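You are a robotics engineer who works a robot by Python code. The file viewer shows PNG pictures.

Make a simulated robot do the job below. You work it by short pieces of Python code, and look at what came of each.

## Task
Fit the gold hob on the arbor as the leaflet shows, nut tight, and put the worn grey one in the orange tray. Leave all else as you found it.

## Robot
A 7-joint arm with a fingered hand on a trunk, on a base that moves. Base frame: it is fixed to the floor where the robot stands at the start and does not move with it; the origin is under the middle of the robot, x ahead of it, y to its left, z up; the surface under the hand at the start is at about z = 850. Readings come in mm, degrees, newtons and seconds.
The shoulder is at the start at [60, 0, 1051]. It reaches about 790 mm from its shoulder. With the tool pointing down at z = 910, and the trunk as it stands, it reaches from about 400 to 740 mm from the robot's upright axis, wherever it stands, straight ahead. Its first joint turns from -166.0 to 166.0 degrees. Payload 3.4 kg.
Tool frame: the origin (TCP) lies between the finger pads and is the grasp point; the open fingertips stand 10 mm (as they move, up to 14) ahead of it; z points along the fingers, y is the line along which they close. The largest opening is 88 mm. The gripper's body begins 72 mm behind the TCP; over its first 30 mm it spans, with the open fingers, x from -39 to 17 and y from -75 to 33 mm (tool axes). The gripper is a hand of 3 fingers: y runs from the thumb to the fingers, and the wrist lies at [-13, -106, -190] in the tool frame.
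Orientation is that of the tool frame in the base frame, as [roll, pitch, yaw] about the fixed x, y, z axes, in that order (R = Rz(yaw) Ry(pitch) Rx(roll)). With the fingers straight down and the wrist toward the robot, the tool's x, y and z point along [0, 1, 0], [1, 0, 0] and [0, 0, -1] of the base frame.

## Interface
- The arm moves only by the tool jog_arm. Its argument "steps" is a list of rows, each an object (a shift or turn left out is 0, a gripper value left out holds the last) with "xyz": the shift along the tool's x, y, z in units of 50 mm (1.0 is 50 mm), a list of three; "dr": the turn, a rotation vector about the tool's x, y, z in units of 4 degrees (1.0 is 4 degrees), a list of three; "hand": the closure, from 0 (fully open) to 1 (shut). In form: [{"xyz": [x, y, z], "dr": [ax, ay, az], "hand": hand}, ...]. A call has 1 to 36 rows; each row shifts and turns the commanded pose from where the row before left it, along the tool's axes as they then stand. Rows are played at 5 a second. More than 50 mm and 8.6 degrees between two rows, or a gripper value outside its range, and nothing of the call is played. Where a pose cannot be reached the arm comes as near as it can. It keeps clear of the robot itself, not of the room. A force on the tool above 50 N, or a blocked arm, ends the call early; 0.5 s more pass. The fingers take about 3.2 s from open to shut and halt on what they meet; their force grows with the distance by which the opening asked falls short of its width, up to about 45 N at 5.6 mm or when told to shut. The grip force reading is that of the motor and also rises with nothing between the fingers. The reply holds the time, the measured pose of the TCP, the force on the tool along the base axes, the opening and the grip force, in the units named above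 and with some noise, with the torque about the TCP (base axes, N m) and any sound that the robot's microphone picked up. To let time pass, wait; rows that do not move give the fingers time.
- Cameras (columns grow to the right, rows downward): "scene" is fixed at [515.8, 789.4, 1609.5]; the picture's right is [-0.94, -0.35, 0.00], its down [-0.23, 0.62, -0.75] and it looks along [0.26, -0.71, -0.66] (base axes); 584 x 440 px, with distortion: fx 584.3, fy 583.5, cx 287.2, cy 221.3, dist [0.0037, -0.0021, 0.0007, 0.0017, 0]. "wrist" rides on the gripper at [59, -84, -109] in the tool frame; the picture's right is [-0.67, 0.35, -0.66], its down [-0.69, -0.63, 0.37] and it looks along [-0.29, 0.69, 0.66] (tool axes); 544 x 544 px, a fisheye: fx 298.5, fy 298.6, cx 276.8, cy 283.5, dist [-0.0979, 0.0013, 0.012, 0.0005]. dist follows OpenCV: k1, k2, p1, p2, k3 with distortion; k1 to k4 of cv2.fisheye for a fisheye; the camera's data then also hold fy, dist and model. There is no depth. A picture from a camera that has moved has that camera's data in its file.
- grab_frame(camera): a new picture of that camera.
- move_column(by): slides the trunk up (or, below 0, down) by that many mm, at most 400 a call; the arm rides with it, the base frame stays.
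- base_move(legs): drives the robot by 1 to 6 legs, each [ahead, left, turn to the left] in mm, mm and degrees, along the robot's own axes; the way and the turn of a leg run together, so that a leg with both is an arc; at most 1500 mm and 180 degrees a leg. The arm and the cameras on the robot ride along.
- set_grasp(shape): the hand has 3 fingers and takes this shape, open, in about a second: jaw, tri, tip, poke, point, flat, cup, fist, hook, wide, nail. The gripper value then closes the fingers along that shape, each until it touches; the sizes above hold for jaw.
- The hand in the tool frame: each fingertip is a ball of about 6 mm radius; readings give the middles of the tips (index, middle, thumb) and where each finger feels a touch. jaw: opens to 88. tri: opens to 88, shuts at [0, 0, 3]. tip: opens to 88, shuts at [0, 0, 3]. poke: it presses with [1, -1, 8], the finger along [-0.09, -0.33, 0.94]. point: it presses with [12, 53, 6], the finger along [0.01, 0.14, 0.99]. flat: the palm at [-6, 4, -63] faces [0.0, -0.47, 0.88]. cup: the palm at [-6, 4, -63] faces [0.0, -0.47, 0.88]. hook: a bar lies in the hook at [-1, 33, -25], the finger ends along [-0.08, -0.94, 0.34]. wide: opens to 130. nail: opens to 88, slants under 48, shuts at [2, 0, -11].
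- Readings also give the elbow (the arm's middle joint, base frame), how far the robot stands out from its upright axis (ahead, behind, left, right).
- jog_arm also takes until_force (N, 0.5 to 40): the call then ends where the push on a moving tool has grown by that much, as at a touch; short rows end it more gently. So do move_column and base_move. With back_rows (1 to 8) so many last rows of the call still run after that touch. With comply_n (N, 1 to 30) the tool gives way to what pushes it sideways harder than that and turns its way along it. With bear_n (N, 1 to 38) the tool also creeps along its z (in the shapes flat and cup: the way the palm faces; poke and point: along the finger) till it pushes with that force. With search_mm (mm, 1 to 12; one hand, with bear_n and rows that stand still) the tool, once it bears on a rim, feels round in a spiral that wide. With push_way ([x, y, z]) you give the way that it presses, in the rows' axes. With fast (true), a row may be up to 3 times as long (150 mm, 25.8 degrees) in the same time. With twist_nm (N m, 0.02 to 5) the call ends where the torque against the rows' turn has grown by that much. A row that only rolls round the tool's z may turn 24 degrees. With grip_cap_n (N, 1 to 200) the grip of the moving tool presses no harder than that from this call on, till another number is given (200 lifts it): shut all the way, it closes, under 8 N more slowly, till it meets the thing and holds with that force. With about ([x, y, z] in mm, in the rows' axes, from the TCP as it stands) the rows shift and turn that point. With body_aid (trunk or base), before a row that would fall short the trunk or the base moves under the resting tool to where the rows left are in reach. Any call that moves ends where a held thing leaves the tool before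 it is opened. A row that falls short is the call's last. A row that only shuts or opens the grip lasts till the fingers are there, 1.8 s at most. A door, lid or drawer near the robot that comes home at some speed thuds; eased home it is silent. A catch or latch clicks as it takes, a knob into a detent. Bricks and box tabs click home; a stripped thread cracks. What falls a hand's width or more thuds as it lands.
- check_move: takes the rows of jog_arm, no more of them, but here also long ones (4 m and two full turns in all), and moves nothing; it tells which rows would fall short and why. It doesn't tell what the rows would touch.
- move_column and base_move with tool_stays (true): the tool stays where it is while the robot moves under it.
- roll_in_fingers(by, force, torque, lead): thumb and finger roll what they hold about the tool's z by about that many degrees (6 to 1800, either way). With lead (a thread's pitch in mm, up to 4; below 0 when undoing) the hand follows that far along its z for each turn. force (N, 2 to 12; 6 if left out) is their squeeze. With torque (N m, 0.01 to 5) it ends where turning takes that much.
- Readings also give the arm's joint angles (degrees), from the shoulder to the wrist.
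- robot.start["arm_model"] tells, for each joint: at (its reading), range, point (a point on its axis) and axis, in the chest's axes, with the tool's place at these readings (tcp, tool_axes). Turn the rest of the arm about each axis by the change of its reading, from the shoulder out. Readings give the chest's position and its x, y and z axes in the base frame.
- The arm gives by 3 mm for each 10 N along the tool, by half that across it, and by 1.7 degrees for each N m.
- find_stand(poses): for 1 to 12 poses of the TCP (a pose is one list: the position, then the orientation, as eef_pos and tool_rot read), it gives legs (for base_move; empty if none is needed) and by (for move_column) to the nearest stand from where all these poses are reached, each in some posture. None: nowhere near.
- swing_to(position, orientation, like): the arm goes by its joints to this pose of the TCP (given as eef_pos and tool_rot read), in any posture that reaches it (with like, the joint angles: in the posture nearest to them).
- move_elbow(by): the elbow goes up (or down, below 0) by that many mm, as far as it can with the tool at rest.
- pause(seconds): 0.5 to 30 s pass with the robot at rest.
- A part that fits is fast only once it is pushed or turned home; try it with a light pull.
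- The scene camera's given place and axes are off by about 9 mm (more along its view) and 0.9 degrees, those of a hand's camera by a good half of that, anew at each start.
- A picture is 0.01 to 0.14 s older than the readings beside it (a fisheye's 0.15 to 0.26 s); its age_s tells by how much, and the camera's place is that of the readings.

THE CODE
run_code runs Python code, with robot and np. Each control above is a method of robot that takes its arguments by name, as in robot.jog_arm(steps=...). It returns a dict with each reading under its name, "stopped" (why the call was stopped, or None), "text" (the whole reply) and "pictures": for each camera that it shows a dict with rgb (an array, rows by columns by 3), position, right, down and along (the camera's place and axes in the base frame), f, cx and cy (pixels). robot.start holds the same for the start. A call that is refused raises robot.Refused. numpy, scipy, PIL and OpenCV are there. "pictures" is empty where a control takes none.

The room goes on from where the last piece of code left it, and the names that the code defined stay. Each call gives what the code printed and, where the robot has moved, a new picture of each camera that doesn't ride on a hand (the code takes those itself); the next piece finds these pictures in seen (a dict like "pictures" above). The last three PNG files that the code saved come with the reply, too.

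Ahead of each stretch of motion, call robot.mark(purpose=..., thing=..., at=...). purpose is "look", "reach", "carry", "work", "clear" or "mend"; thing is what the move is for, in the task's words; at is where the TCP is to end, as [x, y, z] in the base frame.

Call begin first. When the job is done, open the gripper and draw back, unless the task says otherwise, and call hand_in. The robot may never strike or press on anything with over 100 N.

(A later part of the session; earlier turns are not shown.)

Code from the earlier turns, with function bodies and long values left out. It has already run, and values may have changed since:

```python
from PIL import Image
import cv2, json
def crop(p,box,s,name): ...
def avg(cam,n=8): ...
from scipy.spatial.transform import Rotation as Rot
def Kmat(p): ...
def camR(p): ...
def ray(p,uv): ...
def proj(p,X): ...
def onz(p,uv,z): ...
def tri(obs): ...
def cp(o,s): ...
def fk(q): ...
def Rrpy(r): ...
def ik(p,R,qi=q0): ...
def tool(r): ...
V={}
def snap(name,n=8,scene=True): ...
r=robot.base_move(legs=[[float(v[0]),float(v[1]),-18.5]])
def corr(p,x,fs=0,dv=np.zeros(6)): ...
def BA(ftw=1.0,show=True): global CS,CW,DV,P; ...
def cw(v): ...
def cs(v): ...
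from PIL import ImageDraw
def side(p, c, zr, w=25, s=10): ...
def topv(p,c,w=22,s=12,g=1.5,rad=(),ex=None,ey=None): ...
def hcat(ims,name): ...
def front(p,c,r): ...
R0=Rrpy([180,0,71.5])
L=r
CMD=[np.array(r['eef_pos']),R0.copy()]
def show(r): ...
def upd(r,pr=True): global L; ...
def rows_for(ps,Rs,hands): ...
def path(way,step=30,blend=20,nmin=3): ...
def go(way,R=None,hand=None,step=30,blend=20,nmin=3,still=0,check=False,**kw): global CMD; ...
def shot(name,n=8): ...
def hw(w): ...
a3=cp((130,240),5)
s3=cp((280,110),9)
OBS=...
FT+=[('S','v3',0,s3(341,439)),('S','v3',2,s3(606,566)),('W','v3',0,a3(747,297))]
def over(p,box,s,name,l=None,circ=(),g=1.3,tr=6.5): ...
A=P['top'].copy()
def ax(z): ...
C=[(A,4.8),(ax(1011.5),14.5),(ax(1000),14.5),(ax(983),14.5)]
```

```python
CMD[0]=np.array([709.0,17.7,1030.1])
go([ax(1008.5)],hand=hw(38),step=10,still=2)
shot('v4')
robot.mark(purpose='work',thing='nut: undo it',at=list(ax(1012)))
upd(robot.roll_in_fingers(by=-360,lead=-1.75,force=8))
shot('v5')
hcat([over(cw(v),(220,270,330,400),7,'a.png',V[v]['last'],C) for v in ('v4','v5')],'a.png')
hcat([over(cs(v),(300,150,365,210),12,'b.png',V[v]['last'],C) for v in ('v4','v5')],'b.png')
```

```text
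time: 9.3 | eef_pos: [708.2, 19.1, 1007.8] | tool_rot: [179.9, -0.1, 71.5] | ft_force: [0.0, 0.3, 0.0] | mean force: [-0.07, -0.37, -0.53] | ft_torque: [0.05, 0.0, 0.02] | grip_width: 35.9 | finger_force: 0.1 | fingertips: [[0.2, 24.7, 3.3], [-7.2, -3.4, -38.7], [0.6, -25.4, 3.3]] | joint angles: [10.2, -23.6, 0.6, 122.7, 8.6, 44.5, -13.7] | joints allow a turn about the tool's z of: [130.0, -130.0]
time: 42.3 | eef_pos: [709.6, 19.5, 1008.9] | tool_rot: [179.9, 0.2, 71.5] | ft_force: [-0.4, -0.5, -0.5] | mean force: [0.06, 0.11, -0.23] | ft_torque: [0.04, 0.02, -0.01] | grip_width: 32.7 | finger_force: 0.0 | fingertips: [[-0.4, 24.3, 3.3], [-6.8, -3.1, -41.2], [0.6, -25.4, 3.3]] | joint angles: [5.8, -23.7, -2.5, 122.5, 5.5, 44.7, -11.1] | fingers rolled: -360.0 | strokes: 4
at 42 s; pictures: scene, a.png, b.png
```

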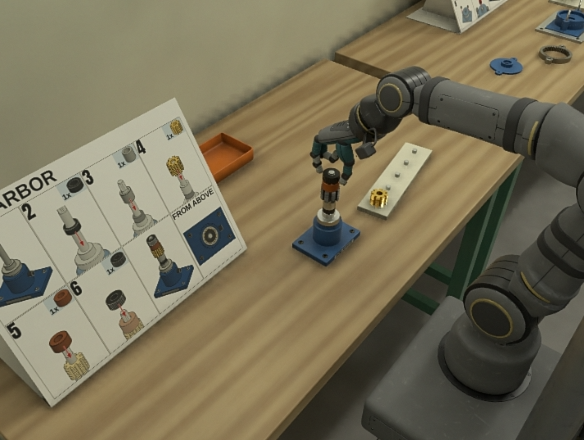

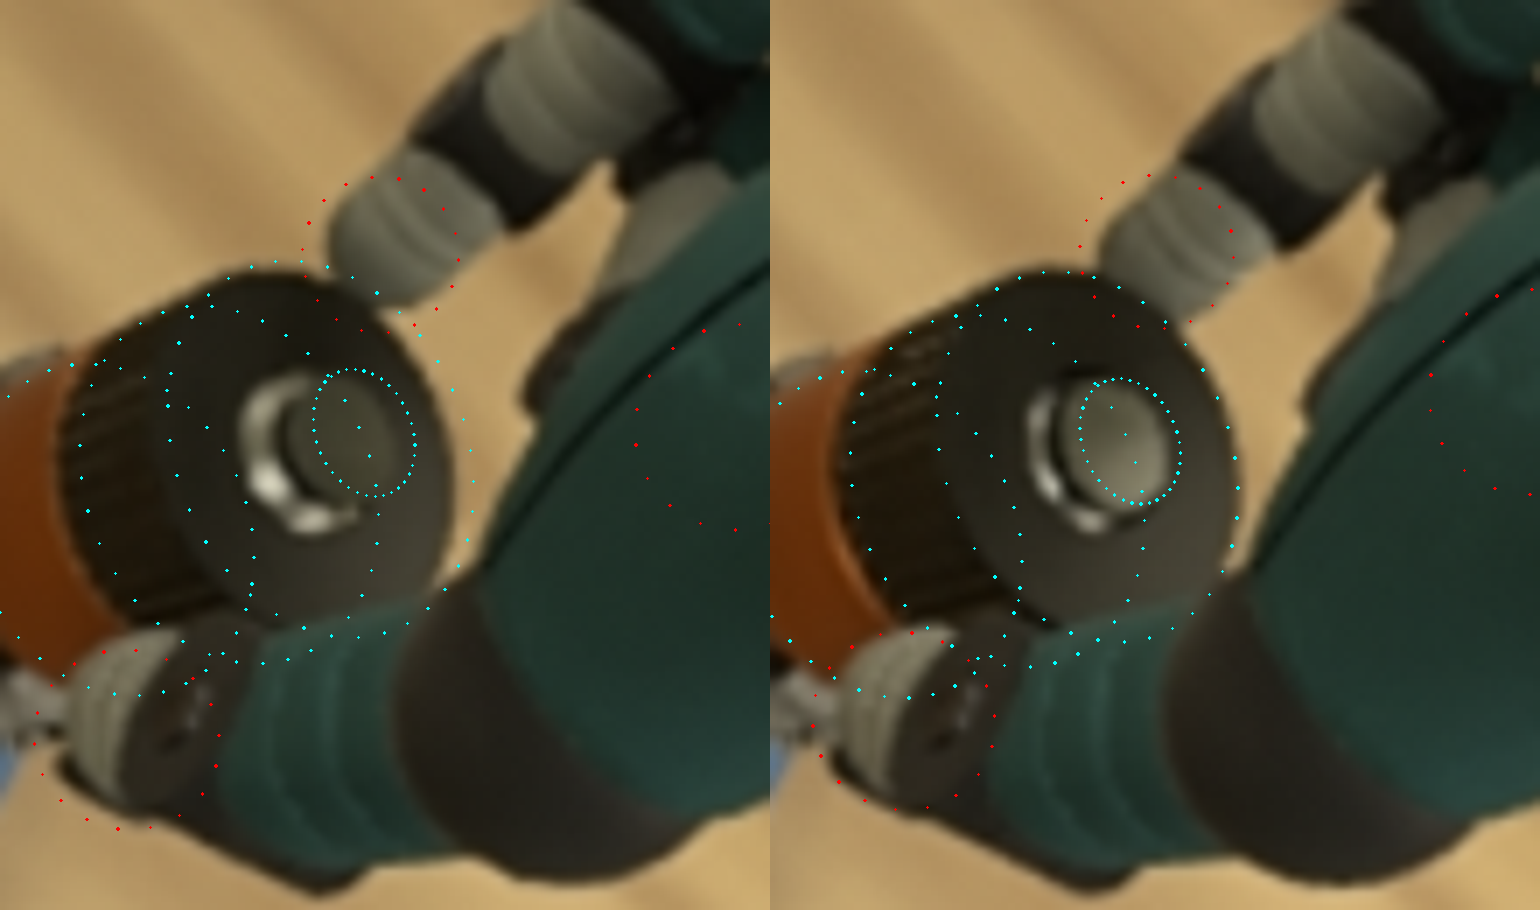

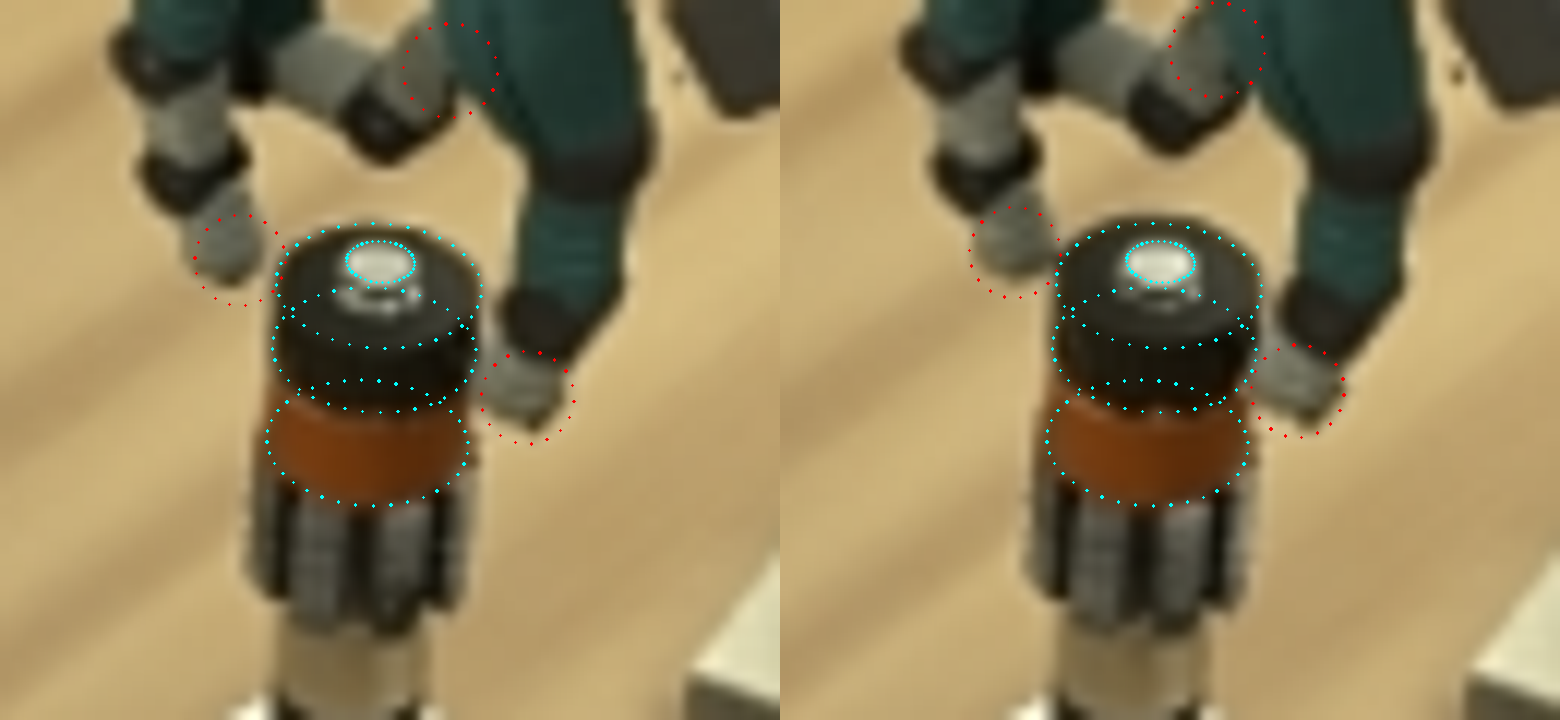

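```python
upd(robot.roll_in_fingers(by=-1440,lead=-1.75,force=6))
shot('v6')
def two(vs,C,wb_=(220,270,330,400),sb_=(300,145,365,210)):
    hcat([over(cw(v),wb_,7,'a.png',V[v]['last'],C,g=1.6) for v in vs],'a.png')
    hcat([over(cs(v),sb_,12,'b.png',V[v]['last'],C) for v in vs],'b.png')
two(['v6'],[(ax(1020.2),14.5),(ax(1008.7),14.5),(ax(983),14.5)])
```

```text
time: 112.3 | eef_pos: [710.3, 20.7, 1015.2] | tool_rot: [-179.9, 0.4, -179.6] | ft_force: [-1.1, 0.0, 1.5] | mean force: [-0.34, 0.4, -0.37] | ft_torque: [-0.02, 0.0, -0.03] | grip_width: 33.2 | finger_force: 0.0 | fingertips: [[-0.3, 21.1, 2.8], [-7.0, -2.6, -39.6], [0.9, -21.7, 2.0]] | joint angles: [-15.3, 16.1, -40.1, 83.6, 37.9, 109.0, -130.5] | fingers rolled: -1010.0 | strokes: 7
at 112 s; pictures: scene, a.png, b.png
```

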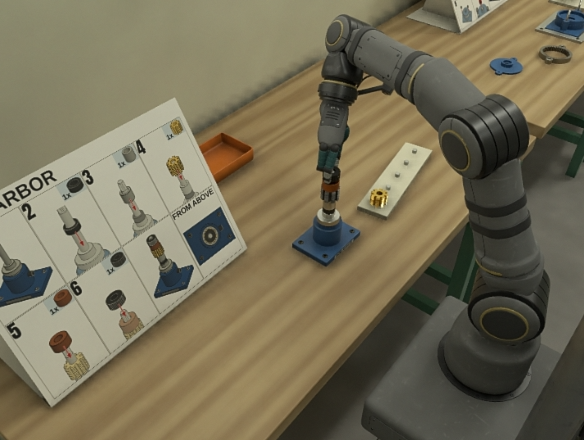

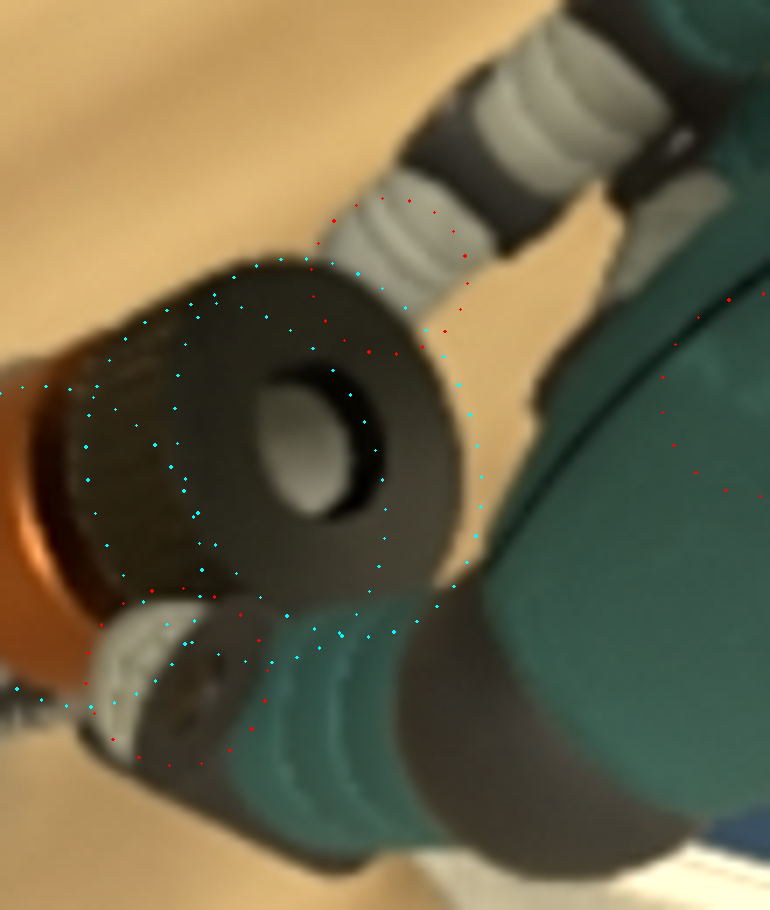

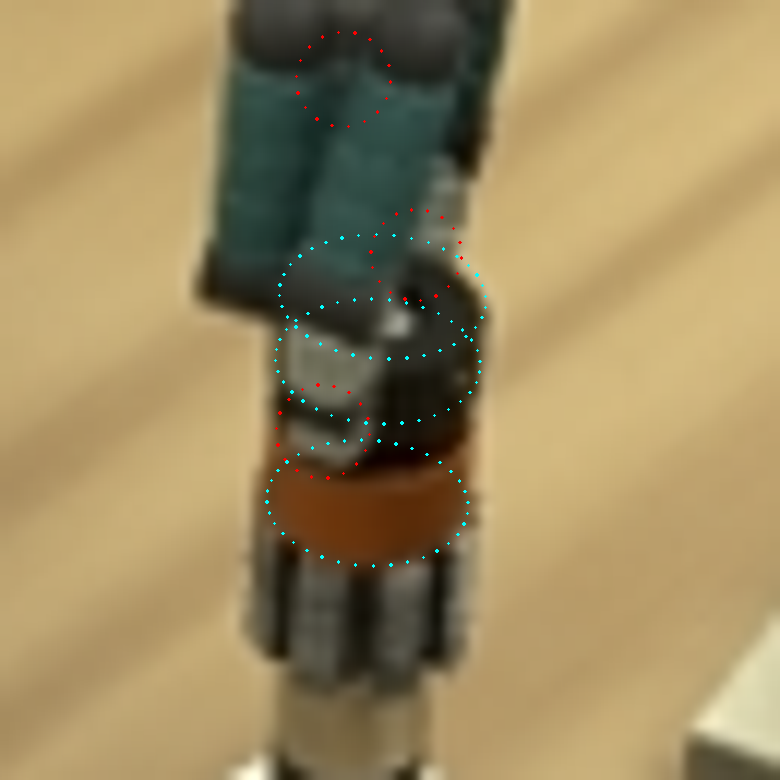

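```python
print(L['stopped']); print(L['text']); print(V['v5']['last']['stopped'])
crop(V['v6']['w'],(0,0,544,544),2,'a.png')
```

```text
None
time: 112.3
eef_pos: [710.3, 20.7, 1015.2]
tool_rot: [-179.9, 0.4, -179.6]
ft_force: [-1.1, 0.0, 1.5]
mean force: [-0.34, 0.4, -0.37]
ft_torque: [-0.02, 0.0, -0.03]
grip_width: 33.2
finger_force: 0.0
shape: tip
fingertips: [[-0.3, 21.1, 2.8], [-7.0, -2.6, -39.6], [0.9, -21.7, 2.0]]
joint angles: [-15.3, 16.1, -40.1, 83.6, 37.9, 109.0, -130.5]
elbow: [491.2, 124.9, 1203.8]
trunk travel left (down, up): [-434.0, 156.0]
robot x, y, heading: [336.8, 172.8, -18.5]
stands out: [498.0, 276.0, 275.0, 278.0]
chest position: [337.4, 172.2, 960.9]
chest axes: [[0.9484, -0.317, 0.0003], [0.317, 0.9484, -0.0004], [-0.0001, 0.0005, 1.0]]
fingers rolled: -1010.0
strokes: 7
None
at 112 s; pictures: a.png
```

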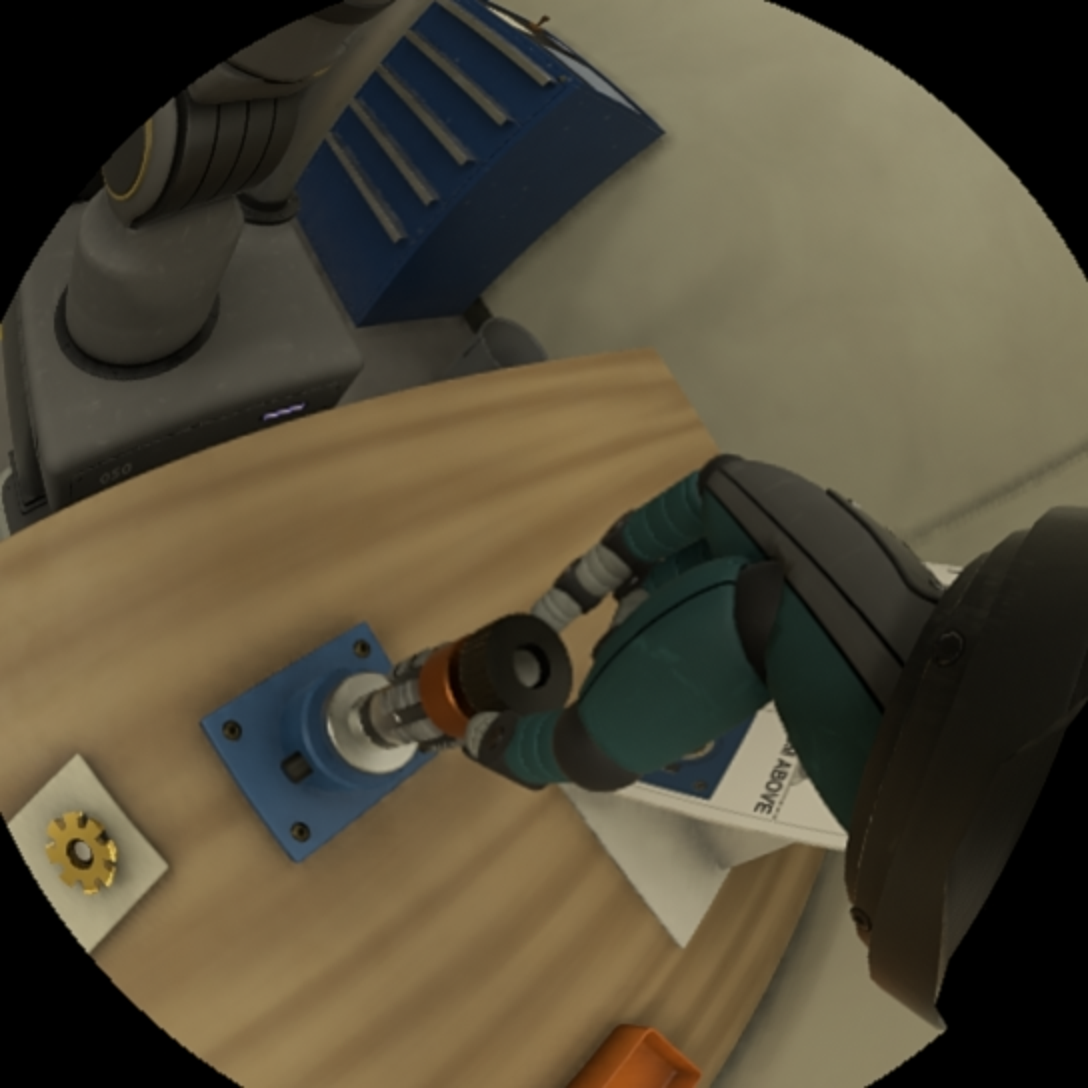

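```python
def rect(p,c,w,s=6):
    us=np.arange(-w,w+1e-6,1/s); U,Y=np.meshgrid(us,us)
    X=np.array(c)+np.c_[U.ravel(),Y.ravel(),0*U.ravel()]
    uv=proj(p,X).astype(np.float32).reshape(*U.shape,2)
    return cv2.remap(p['rgb'].astype(np.float32),uv[...,0],uv[...,1],cv2.INTER_CUBIC),U,Y
def screw(p,k):
    c=P[k].copy()
    for i in range(4):
        im,U,Y=rect(p,c,8); m=np.hypot(U,Y)<7
        b=im[...,2]-0.0*im[...,0]; bg=np.median(b[(np.hypot(U,Y)>6)&m]); w=np.clip((bg*.85-b)/(bg*.2),0,1)*m
        if w.sum()==0: return None,0
        c[:2]+=[(w*U).sum()/w.sum(),(w*Y).sum()/w.sum()]
    return proj(p,c)[0],w.sum()/36
for v in ['v2','v3','v4','v5','v6']:
    for k in ['h1','h2','h3','h4']:
        uv,a=screw(cw(v),k); print(v,k,uv,round(a),None if uv is None else uv-proj(cw(v),P[k])[0],[o[2] for o in OBS if o[:2]==(v,k)])
crop(V['v6']['w'],(0,365,100,480),9,'a.png');crop(V['v6']['w'],(210,285,370,485),6,'b.png')
```

```text
v2 h1 [ 79.31 345.32] 85 [-0.2   0.21] [(79.375, 345.0)]
v2 h2 [ 52.98 381.6 ] 84 [0.17 0.03] [(52.875, 381.5)]
v2 h3 [112.99 434.72] 83 [-0.15  0.05] [(113.125, 434.75)]
v2 h4 [136.16 397.51] 30 [-0.15 -0.21] [(136.5, 397.625)]
v3 h1 [142.94 323.36] 83 [0.17 0.49] [(142.9, 322.9)]
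v3 h2 [112.77 362.91] 84 [ 0.67 -0.02] []
v3 h3 [179.15 416.84] 85 [ 0.08 -0.03] [(179.1, 416.7)]
v3 h4 [205.3  377.31] 41 [2.1  1.24] []
v4 h1 [148.4  318.97] 87 [-1.07  0.89] []
v4 h2 [115.99 361.38] 84 [-0.46  0.39] []
v4 h3 [187.21 418.63] 85 [-1.24  0.21] []
v4 h4 [211.89 374.15] 48 [-1.8  -0.53] []
v5 h1 [148.85 318.83] 86 [-1.33  0.39] []
v5 h2 [116.65 361.12] 85 [-0.85  0.07] []
v5 h3 [187.48 418.12] 87 [-1.33  0.27] []
v5 h4 [210.3  365.89] 82 [-3.52 -8.61] []
v6 h1 [212.9  372.03] 71 [2.74 0.91] []
v6 h2 [180.47 324.08] 85 [-0.19 -0.88] []
v6 h3 [115.71 364.81] 84 [ 0.09 -1.42] []
v6 h4 [149.82 415.45] 85 [-0.2  -1.24] []
at 112 s; pictures: a.png, b.png
```

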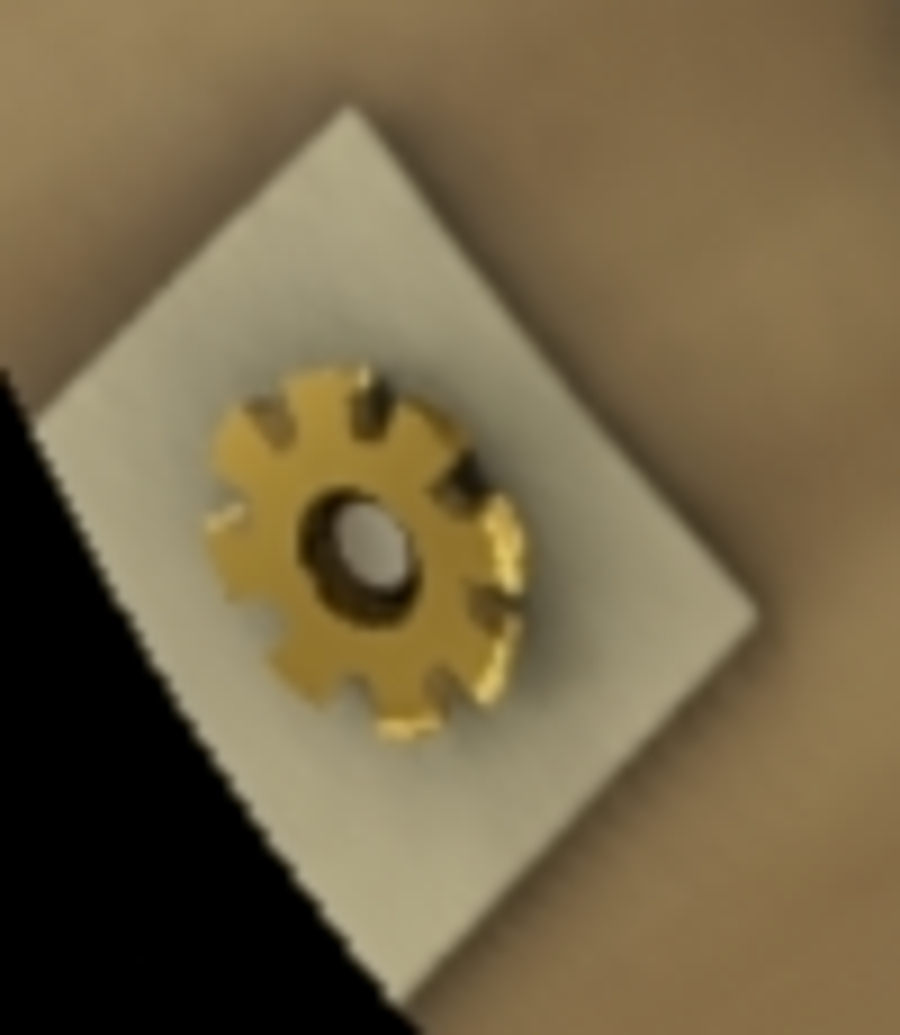

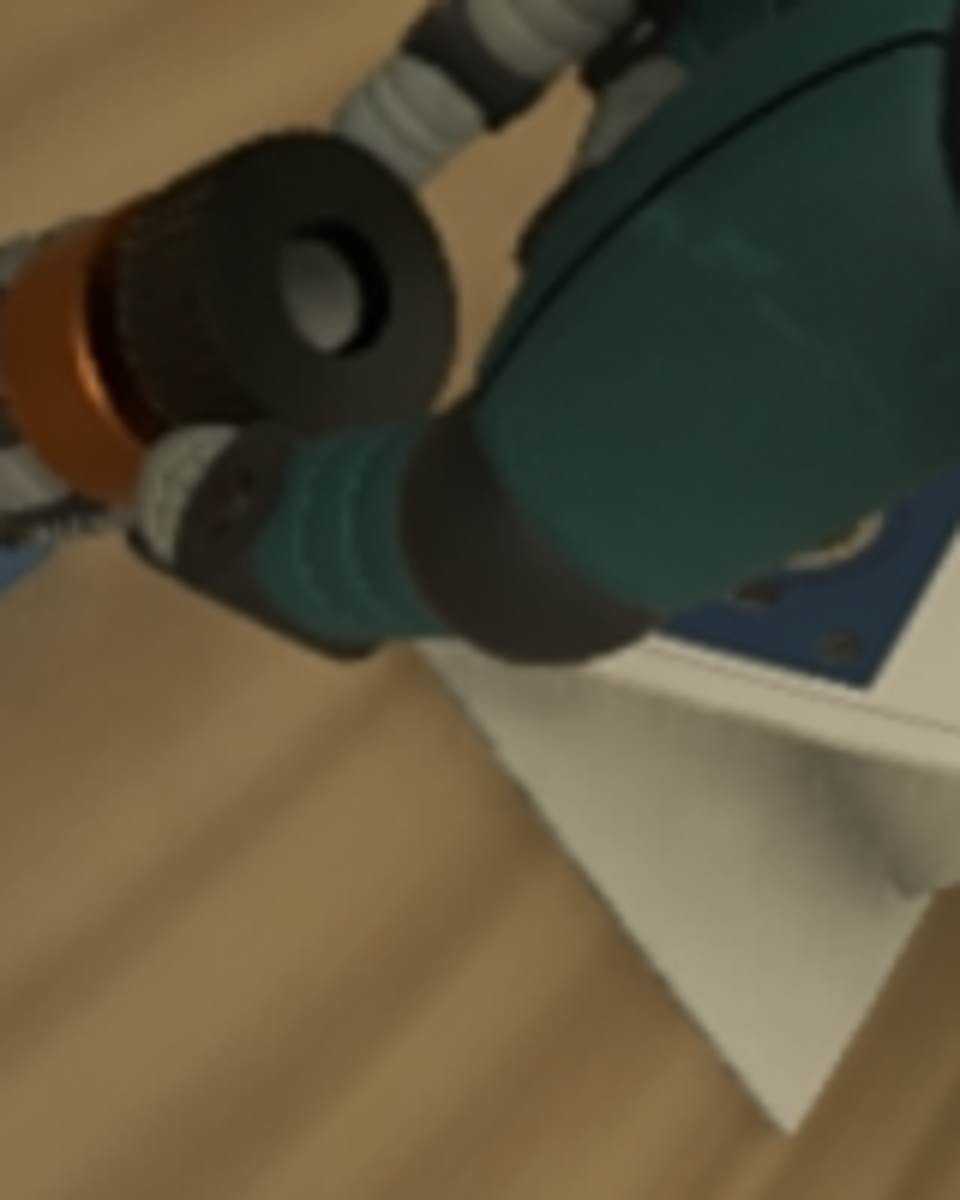

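```python
a6=cp((0,365),9); b6=cp((210,285),6)
for v,ks in [('v3',['h2']),('v4',['h1','h2','h3']),('v5',['h1','h2','h3']),('v6',['h2','h3','h4'])]:
    for k in ks: OBS.append((v,k,tuple(screw(cw(v),k)[0])))
o7=cp((220,270),7)
OBS+=[('v6','gold',a6(359,558)),('v6','bc2',a6(349,101)),('v6','bc1',a6(763,617)),('v6','leafK',b6(791,1138)),('v4','top',o7(341,439)),('v5','top',o7(1114-770,446))]
BA()
upd(robot.roll_in_fingers(by=-1440,lead=-1.75,force=6)); print(L['stopped'])
shot('v7'); A=P['top'].copy(); z=L['eef_pos'][2]
two(['v7'],[(ax(z+3),14.5),(ax(z-8.5),14.5),(ax(983),14.5)])
```

```text
CW [ 6.21 -1.04 -9.89 -0.51 -0.11  0.55 -0.01] [0.48 0.44 0.76 0.09 0.09 0.09 0.14]
CS [-0.86 -5.35 -5.02 -0.99  0.69 -0.11 -0.06]
rms px 0.22015943785806816 ft [ 0.31 -0.49  0.1  -0.4  -0.58  0.82 -0.7   0.18 -0.34  0.59 -0.38 -0.07  1.01 -0.13 -0.4   0.13 -0.05 -0.33  0.29 -0.51]
bc1 [678.08 -87.83 861.74]
bc2 [615.68 -76.65 861.87]
bc3 [ 569.56 -331.33  861.85]
bc4 [ 631.63 -342.72  861.83]
gold [ 641.76 -110.76  887.45]
h1 [749.2   50.8  864.05]
h2 [696.54  69.26 864.06]
h3 [668.29 -11.3  864.05]
h4 [720.81 -29.69 864.04]
lc [888.62 137.88 911.06]
leafBL [977.7  487.61 854.85]
leafBR [840.35  91.35 855.08]
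leafK [1021.71   29.49  852.86]
leafTR [ 980.39   43.45 1115.71]
p1 [ 632.8  -160.15  870.13]
p2 [ 624.04 -209.03  870.15]
p3 [ 615.04 -258.25  870.14]
p4 [ 606.42 -306.8   870.14]
top [ 708.56   19.68 1015.55]
{'v0': array([-0.36, -0.22, -0.11,  0.03,  0.03, -0.05]), 'v1': array([ 0.09,  0.07, -0.03,  0.01, -0.01, -0.01]), 'v2': array([ 0.74,  0.85, -1.25,  0.03, -0.03,  0.06]), 'v3': array([-0.73,  0.3 ,  0.13, -0.03,  0.06, -0.  ]), 'v4': array([ 0.1 , -0.27,  0.9 ,  0.01, -0.02, -0.  ]), 'v5': array([ 0.21, -0.38,  0.14, -0.03, -0.01,  0.  ]), 'v6': array([ 0.12, -0.08, -0.02, -0.  , -0.01,  0.  ])}
time: 160.7 | eef_pos: [708.1, 21.4, 1017.4] | tool_rot: [179.7, 0.4, 63.8] | ft_force: [0.5, -0.2, 0.4] | mean force: [0.87, 1.95, 0.02] | ft_torque: [-0.02, 0.0, 0.02] | grip_width: 38.3 | finger_force: 0.0 | fingertips: [[-0.2, 25.6, 2.7], [-7.0, -2.6, -39.6], [0.1, -26.2, 1.7]] | joint angles: [5.1, -24.9, -0.1, 122.1, -2.7, 45.5, 3.6] | fingers rolled: -208.0 | strokes: 6 | stopped: it turns too hard, or the strokes slip, at about 0.37 N m
it turns too hard, or the strokes slip, at about 0.37 N m
at 161 s; pictures: scene, a.png, b.png
```

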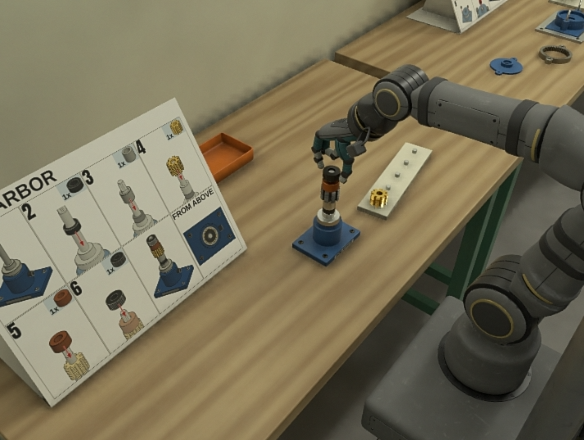

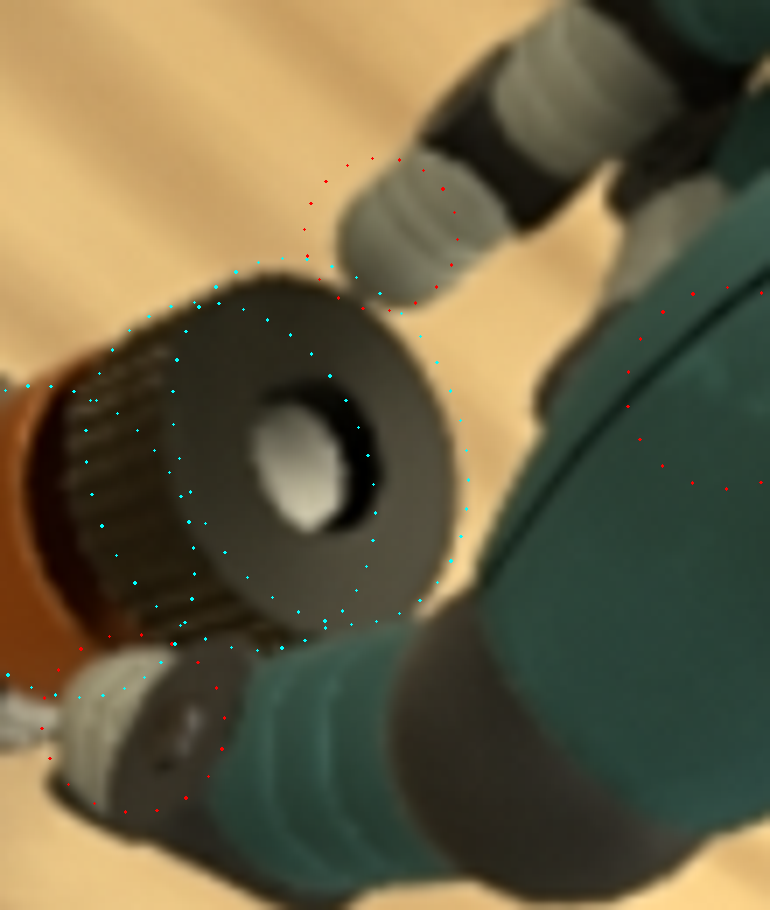

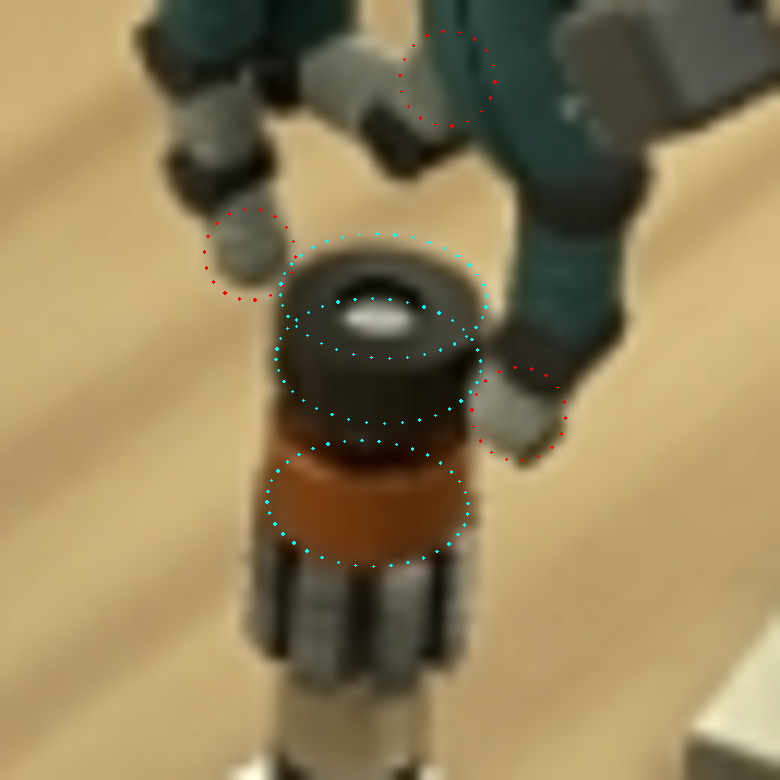

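```python
def gam(p,g=.6):
    q=dict(p); q['rgb']=(np.clip(p['rgb'],0,255)/255)**g*255/1.3; return q
hcat([side(gam(cs(v)),front(cs(v),A,14.5),(975,1050),w=19) for v in ('v4','v5','v6','v7')],'a.png')
for k in ['h1','h2','h3']:
    uv,a=screw(cw('v7'),k); print(k,a,uv-proj(cw('v7'),P[k])[0])
    if a>80: OBS.append(('v7',k,tuple(uv)))
BA(show=False); print(DV['v7'])
hcat([side(gam(cw(v)),front(cw(v),A,14.5),(975,1050),w=19) for v in ('v4','v5','v6','v7')],'b.png')
crop(gam(V['v7']['w']),(205,290,315,390),10,'c.png')
```

```text
h1 85.14326 [-0.46  0.9 ]
h2 85.82138 [-0.39  0.95]
h3 86.58388 [-0.12  1.14]
CW [ 6.22 -1.1  -9.83 -0.5  -0.12  0.55 -0.01] [0.48 0.43 0.75 0.09 0.09 0.09 0.14]
CS [-0.64 -5.5  -4.94 -1.    0.68 -0.12 -0.06]
rms px 0.21812021732171377 ft [ 0.32 -0.48  0.13 -0.37 -0.62  0.76 -0.73  0.15 -0.31  0.7  -0.35  0.04  1.01  0.02 -0.45  0.09 -0.11 -0.35  0.32 -0.4 ]
[ 0.56 -0.1   0.02 -0.01 -0.04  0.01]
at 161 s; pictures: a.png, b.png, c.png
```

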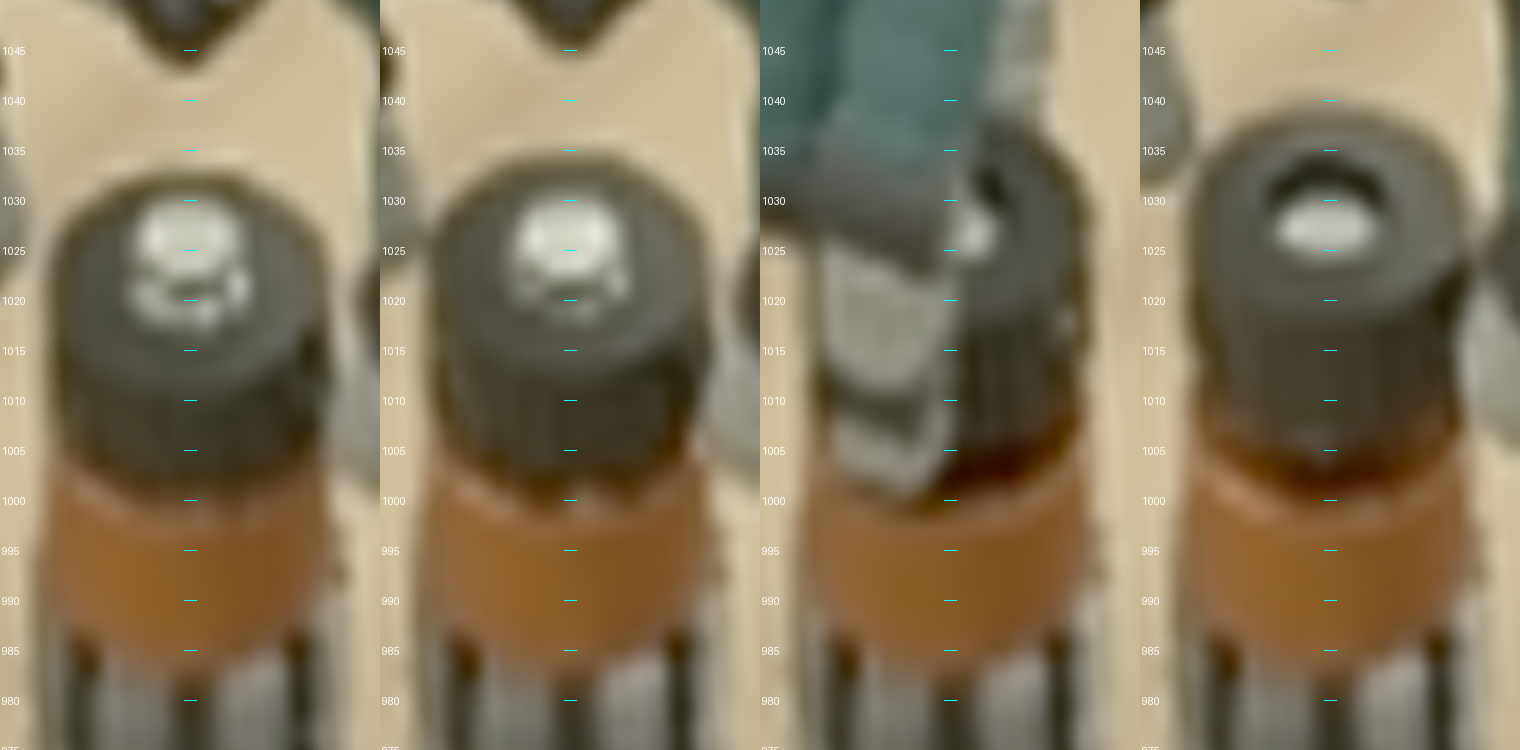

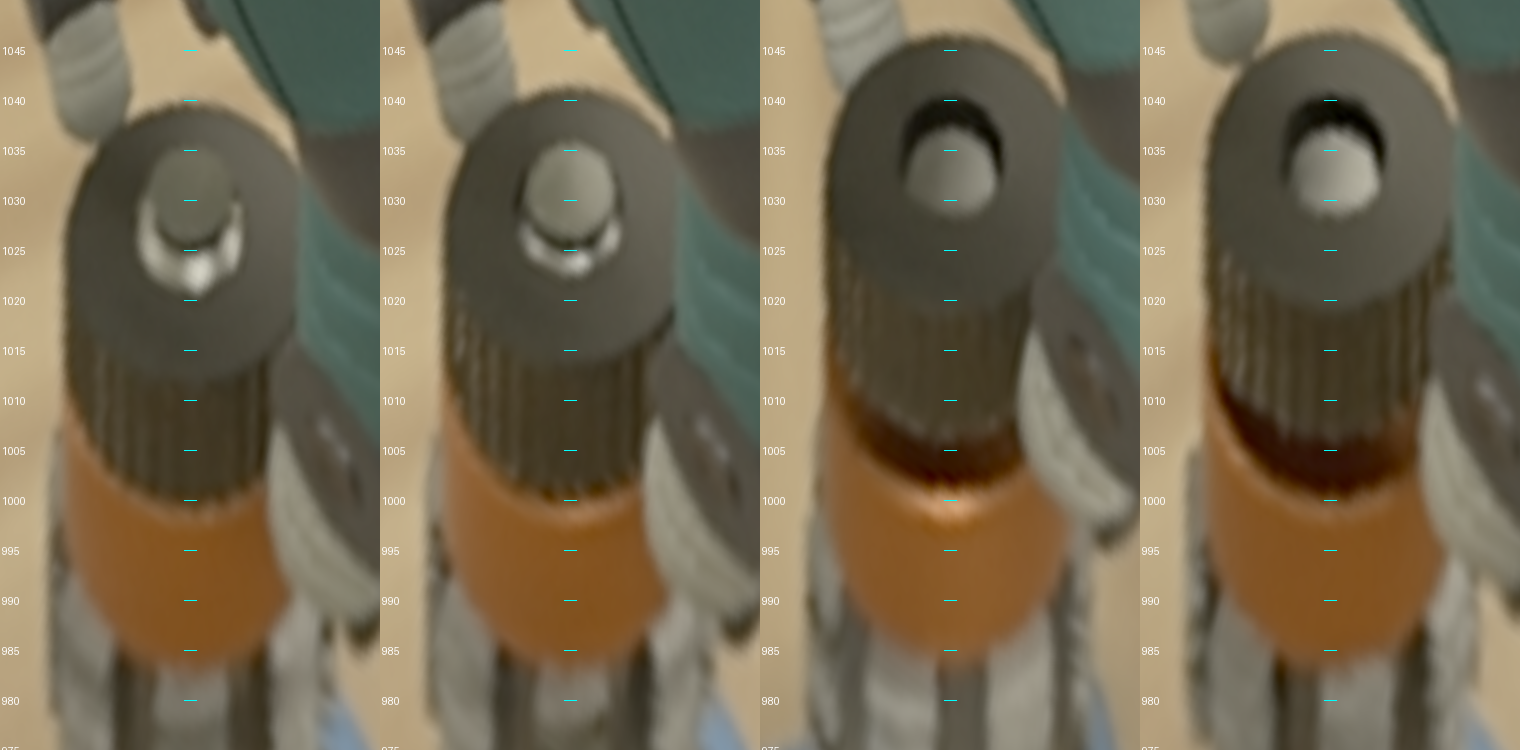

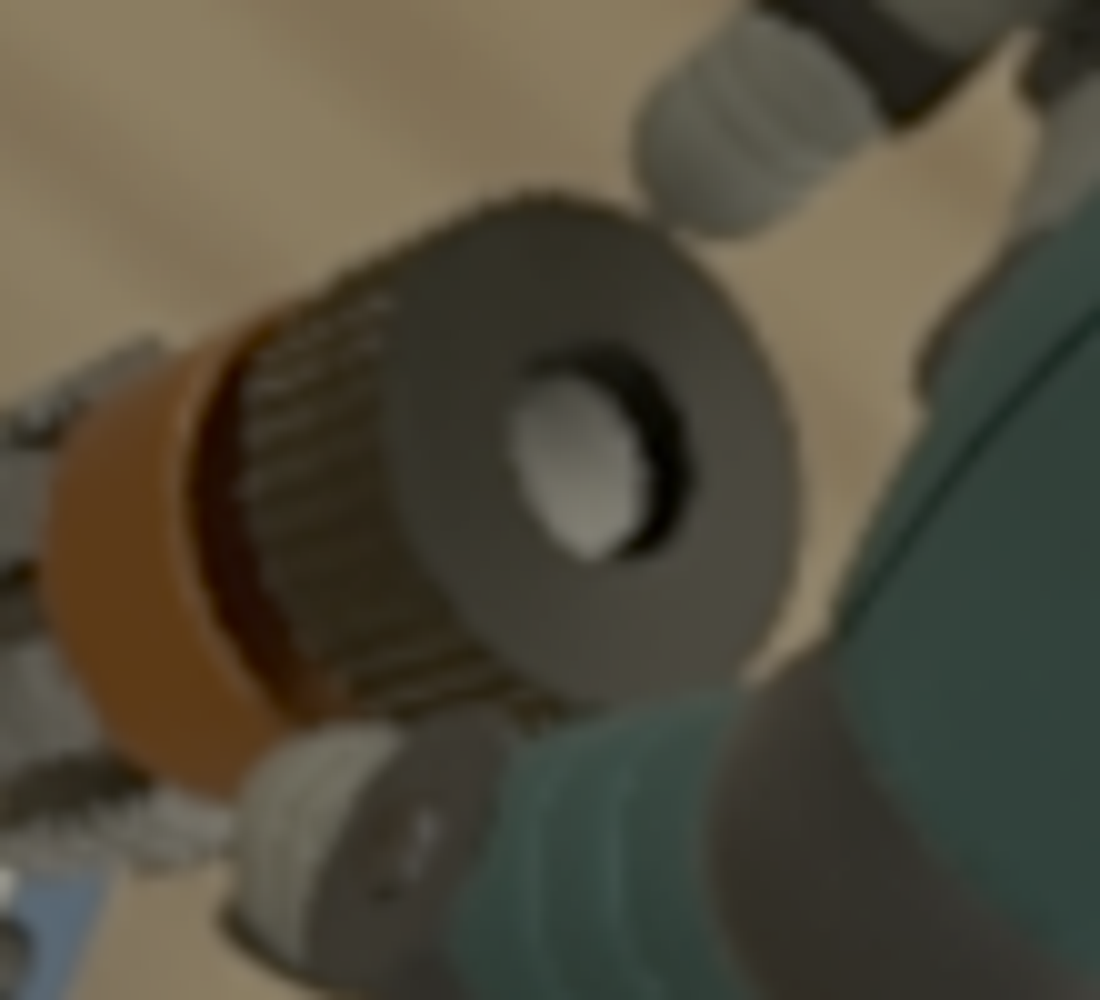

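```python
A=P['top'].copy()
def sync(v=None):
    global CMD
    p,R=tool(L); CMD=[p+(DV[v][:3] if v in DV else 0),R]
sync('v7')
robot.mark(purpose='work',thing='nut: lift it off the thread',at=list(ax(1030)))
go([ax(1015.3)],R=Rrpy([180,0,63.8]),nmin=2)
go([ax(1015.3)],hand=1,nmin=4,grip_cap_n=12)
shot('v8')
go([ax(1021)],step=2,until_force=5,still=2)
shot('v9')
two(['v8','v9'],[(ax(1018.7),14.5),(ax(1006.5),14.5),(ax(983),14.5)])
```

```text
time: 161.6 | eef_pos: [708.2, 19.5, 1015.0] | tool_rot: [179.9, 0.1, 63.8] | ft_force: [-0.8, 0.0, 0.1] | ft_torque: [0.0, 0.0, -0.03] | grip_width: 38.6 | finger_force: 0.1 | fingertips: [[-0.2, 25.6, 2.7], [-7.0, -2.6, -39.6], [0.1, -26.2, 1.7]] | joint angles: [4.9, -24.6, -0.7, 122.1, -2.2, 45.5, 3.1] | joints allow a turn about the tool's z of: [120.0, -130.0]
time: 163.4 | eef_pos: [707.1, 18.6, 1015.1] | tool_rot: [179.9, 0.1, 63.8] | ft_force: [-0.4, 0.1, -0.7] | mean force: [0.37, -0.17, 0.01] | ft_torque: [-0.02, -0.01, 0.02] | grip_width: 24.3 | finger_force: 12.1 | fingertips: [[0.2, 17.0, 3.7], [-7.1, -3.2, -47.4], [0.0, -18.9, 2.0]] | touch: [[-0.1, 13.5, 2.9], -, [0.0, -15.1, 2.0]] | joint angles: [4.9, -24.6, -0.7, 122.2, -2.2, 45.4, 3.1] | joints allow a turn about the tool's z of: [120.0, -130.0]
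time: 164.9 | eef_pos: [708.6, 19.2, 1016.3] | tool_rot: [179.9, 0.1, 63.7] | ft_force: [-0.8, 0.6, -1.1] | ft_torque: [0.02, 0.01, 0.03] | grip_width: 23.6 | finger_force: 11.8 | fingertips: [[0.2, 17.0, 3.7], [-6.7, -1.9, -48.8], [0.0, -18.9, 2.0]] | touch: [[0.5, 14.1, 4.0], -, [0.6, -14.5, 1.7]] | joint angles: [4.9, -24.6, -0.7, 122.0, -2.2, 45.6, 3.1] | joints allow a turn about the tool's z of: [120.0, -130.0] | stopped in row 5: the force on the tool changed by as much as was asked; the commanded pose now lies on the row's line, as far along as the tool got
at 165 s; pictures: scene, a.png, b.png
```

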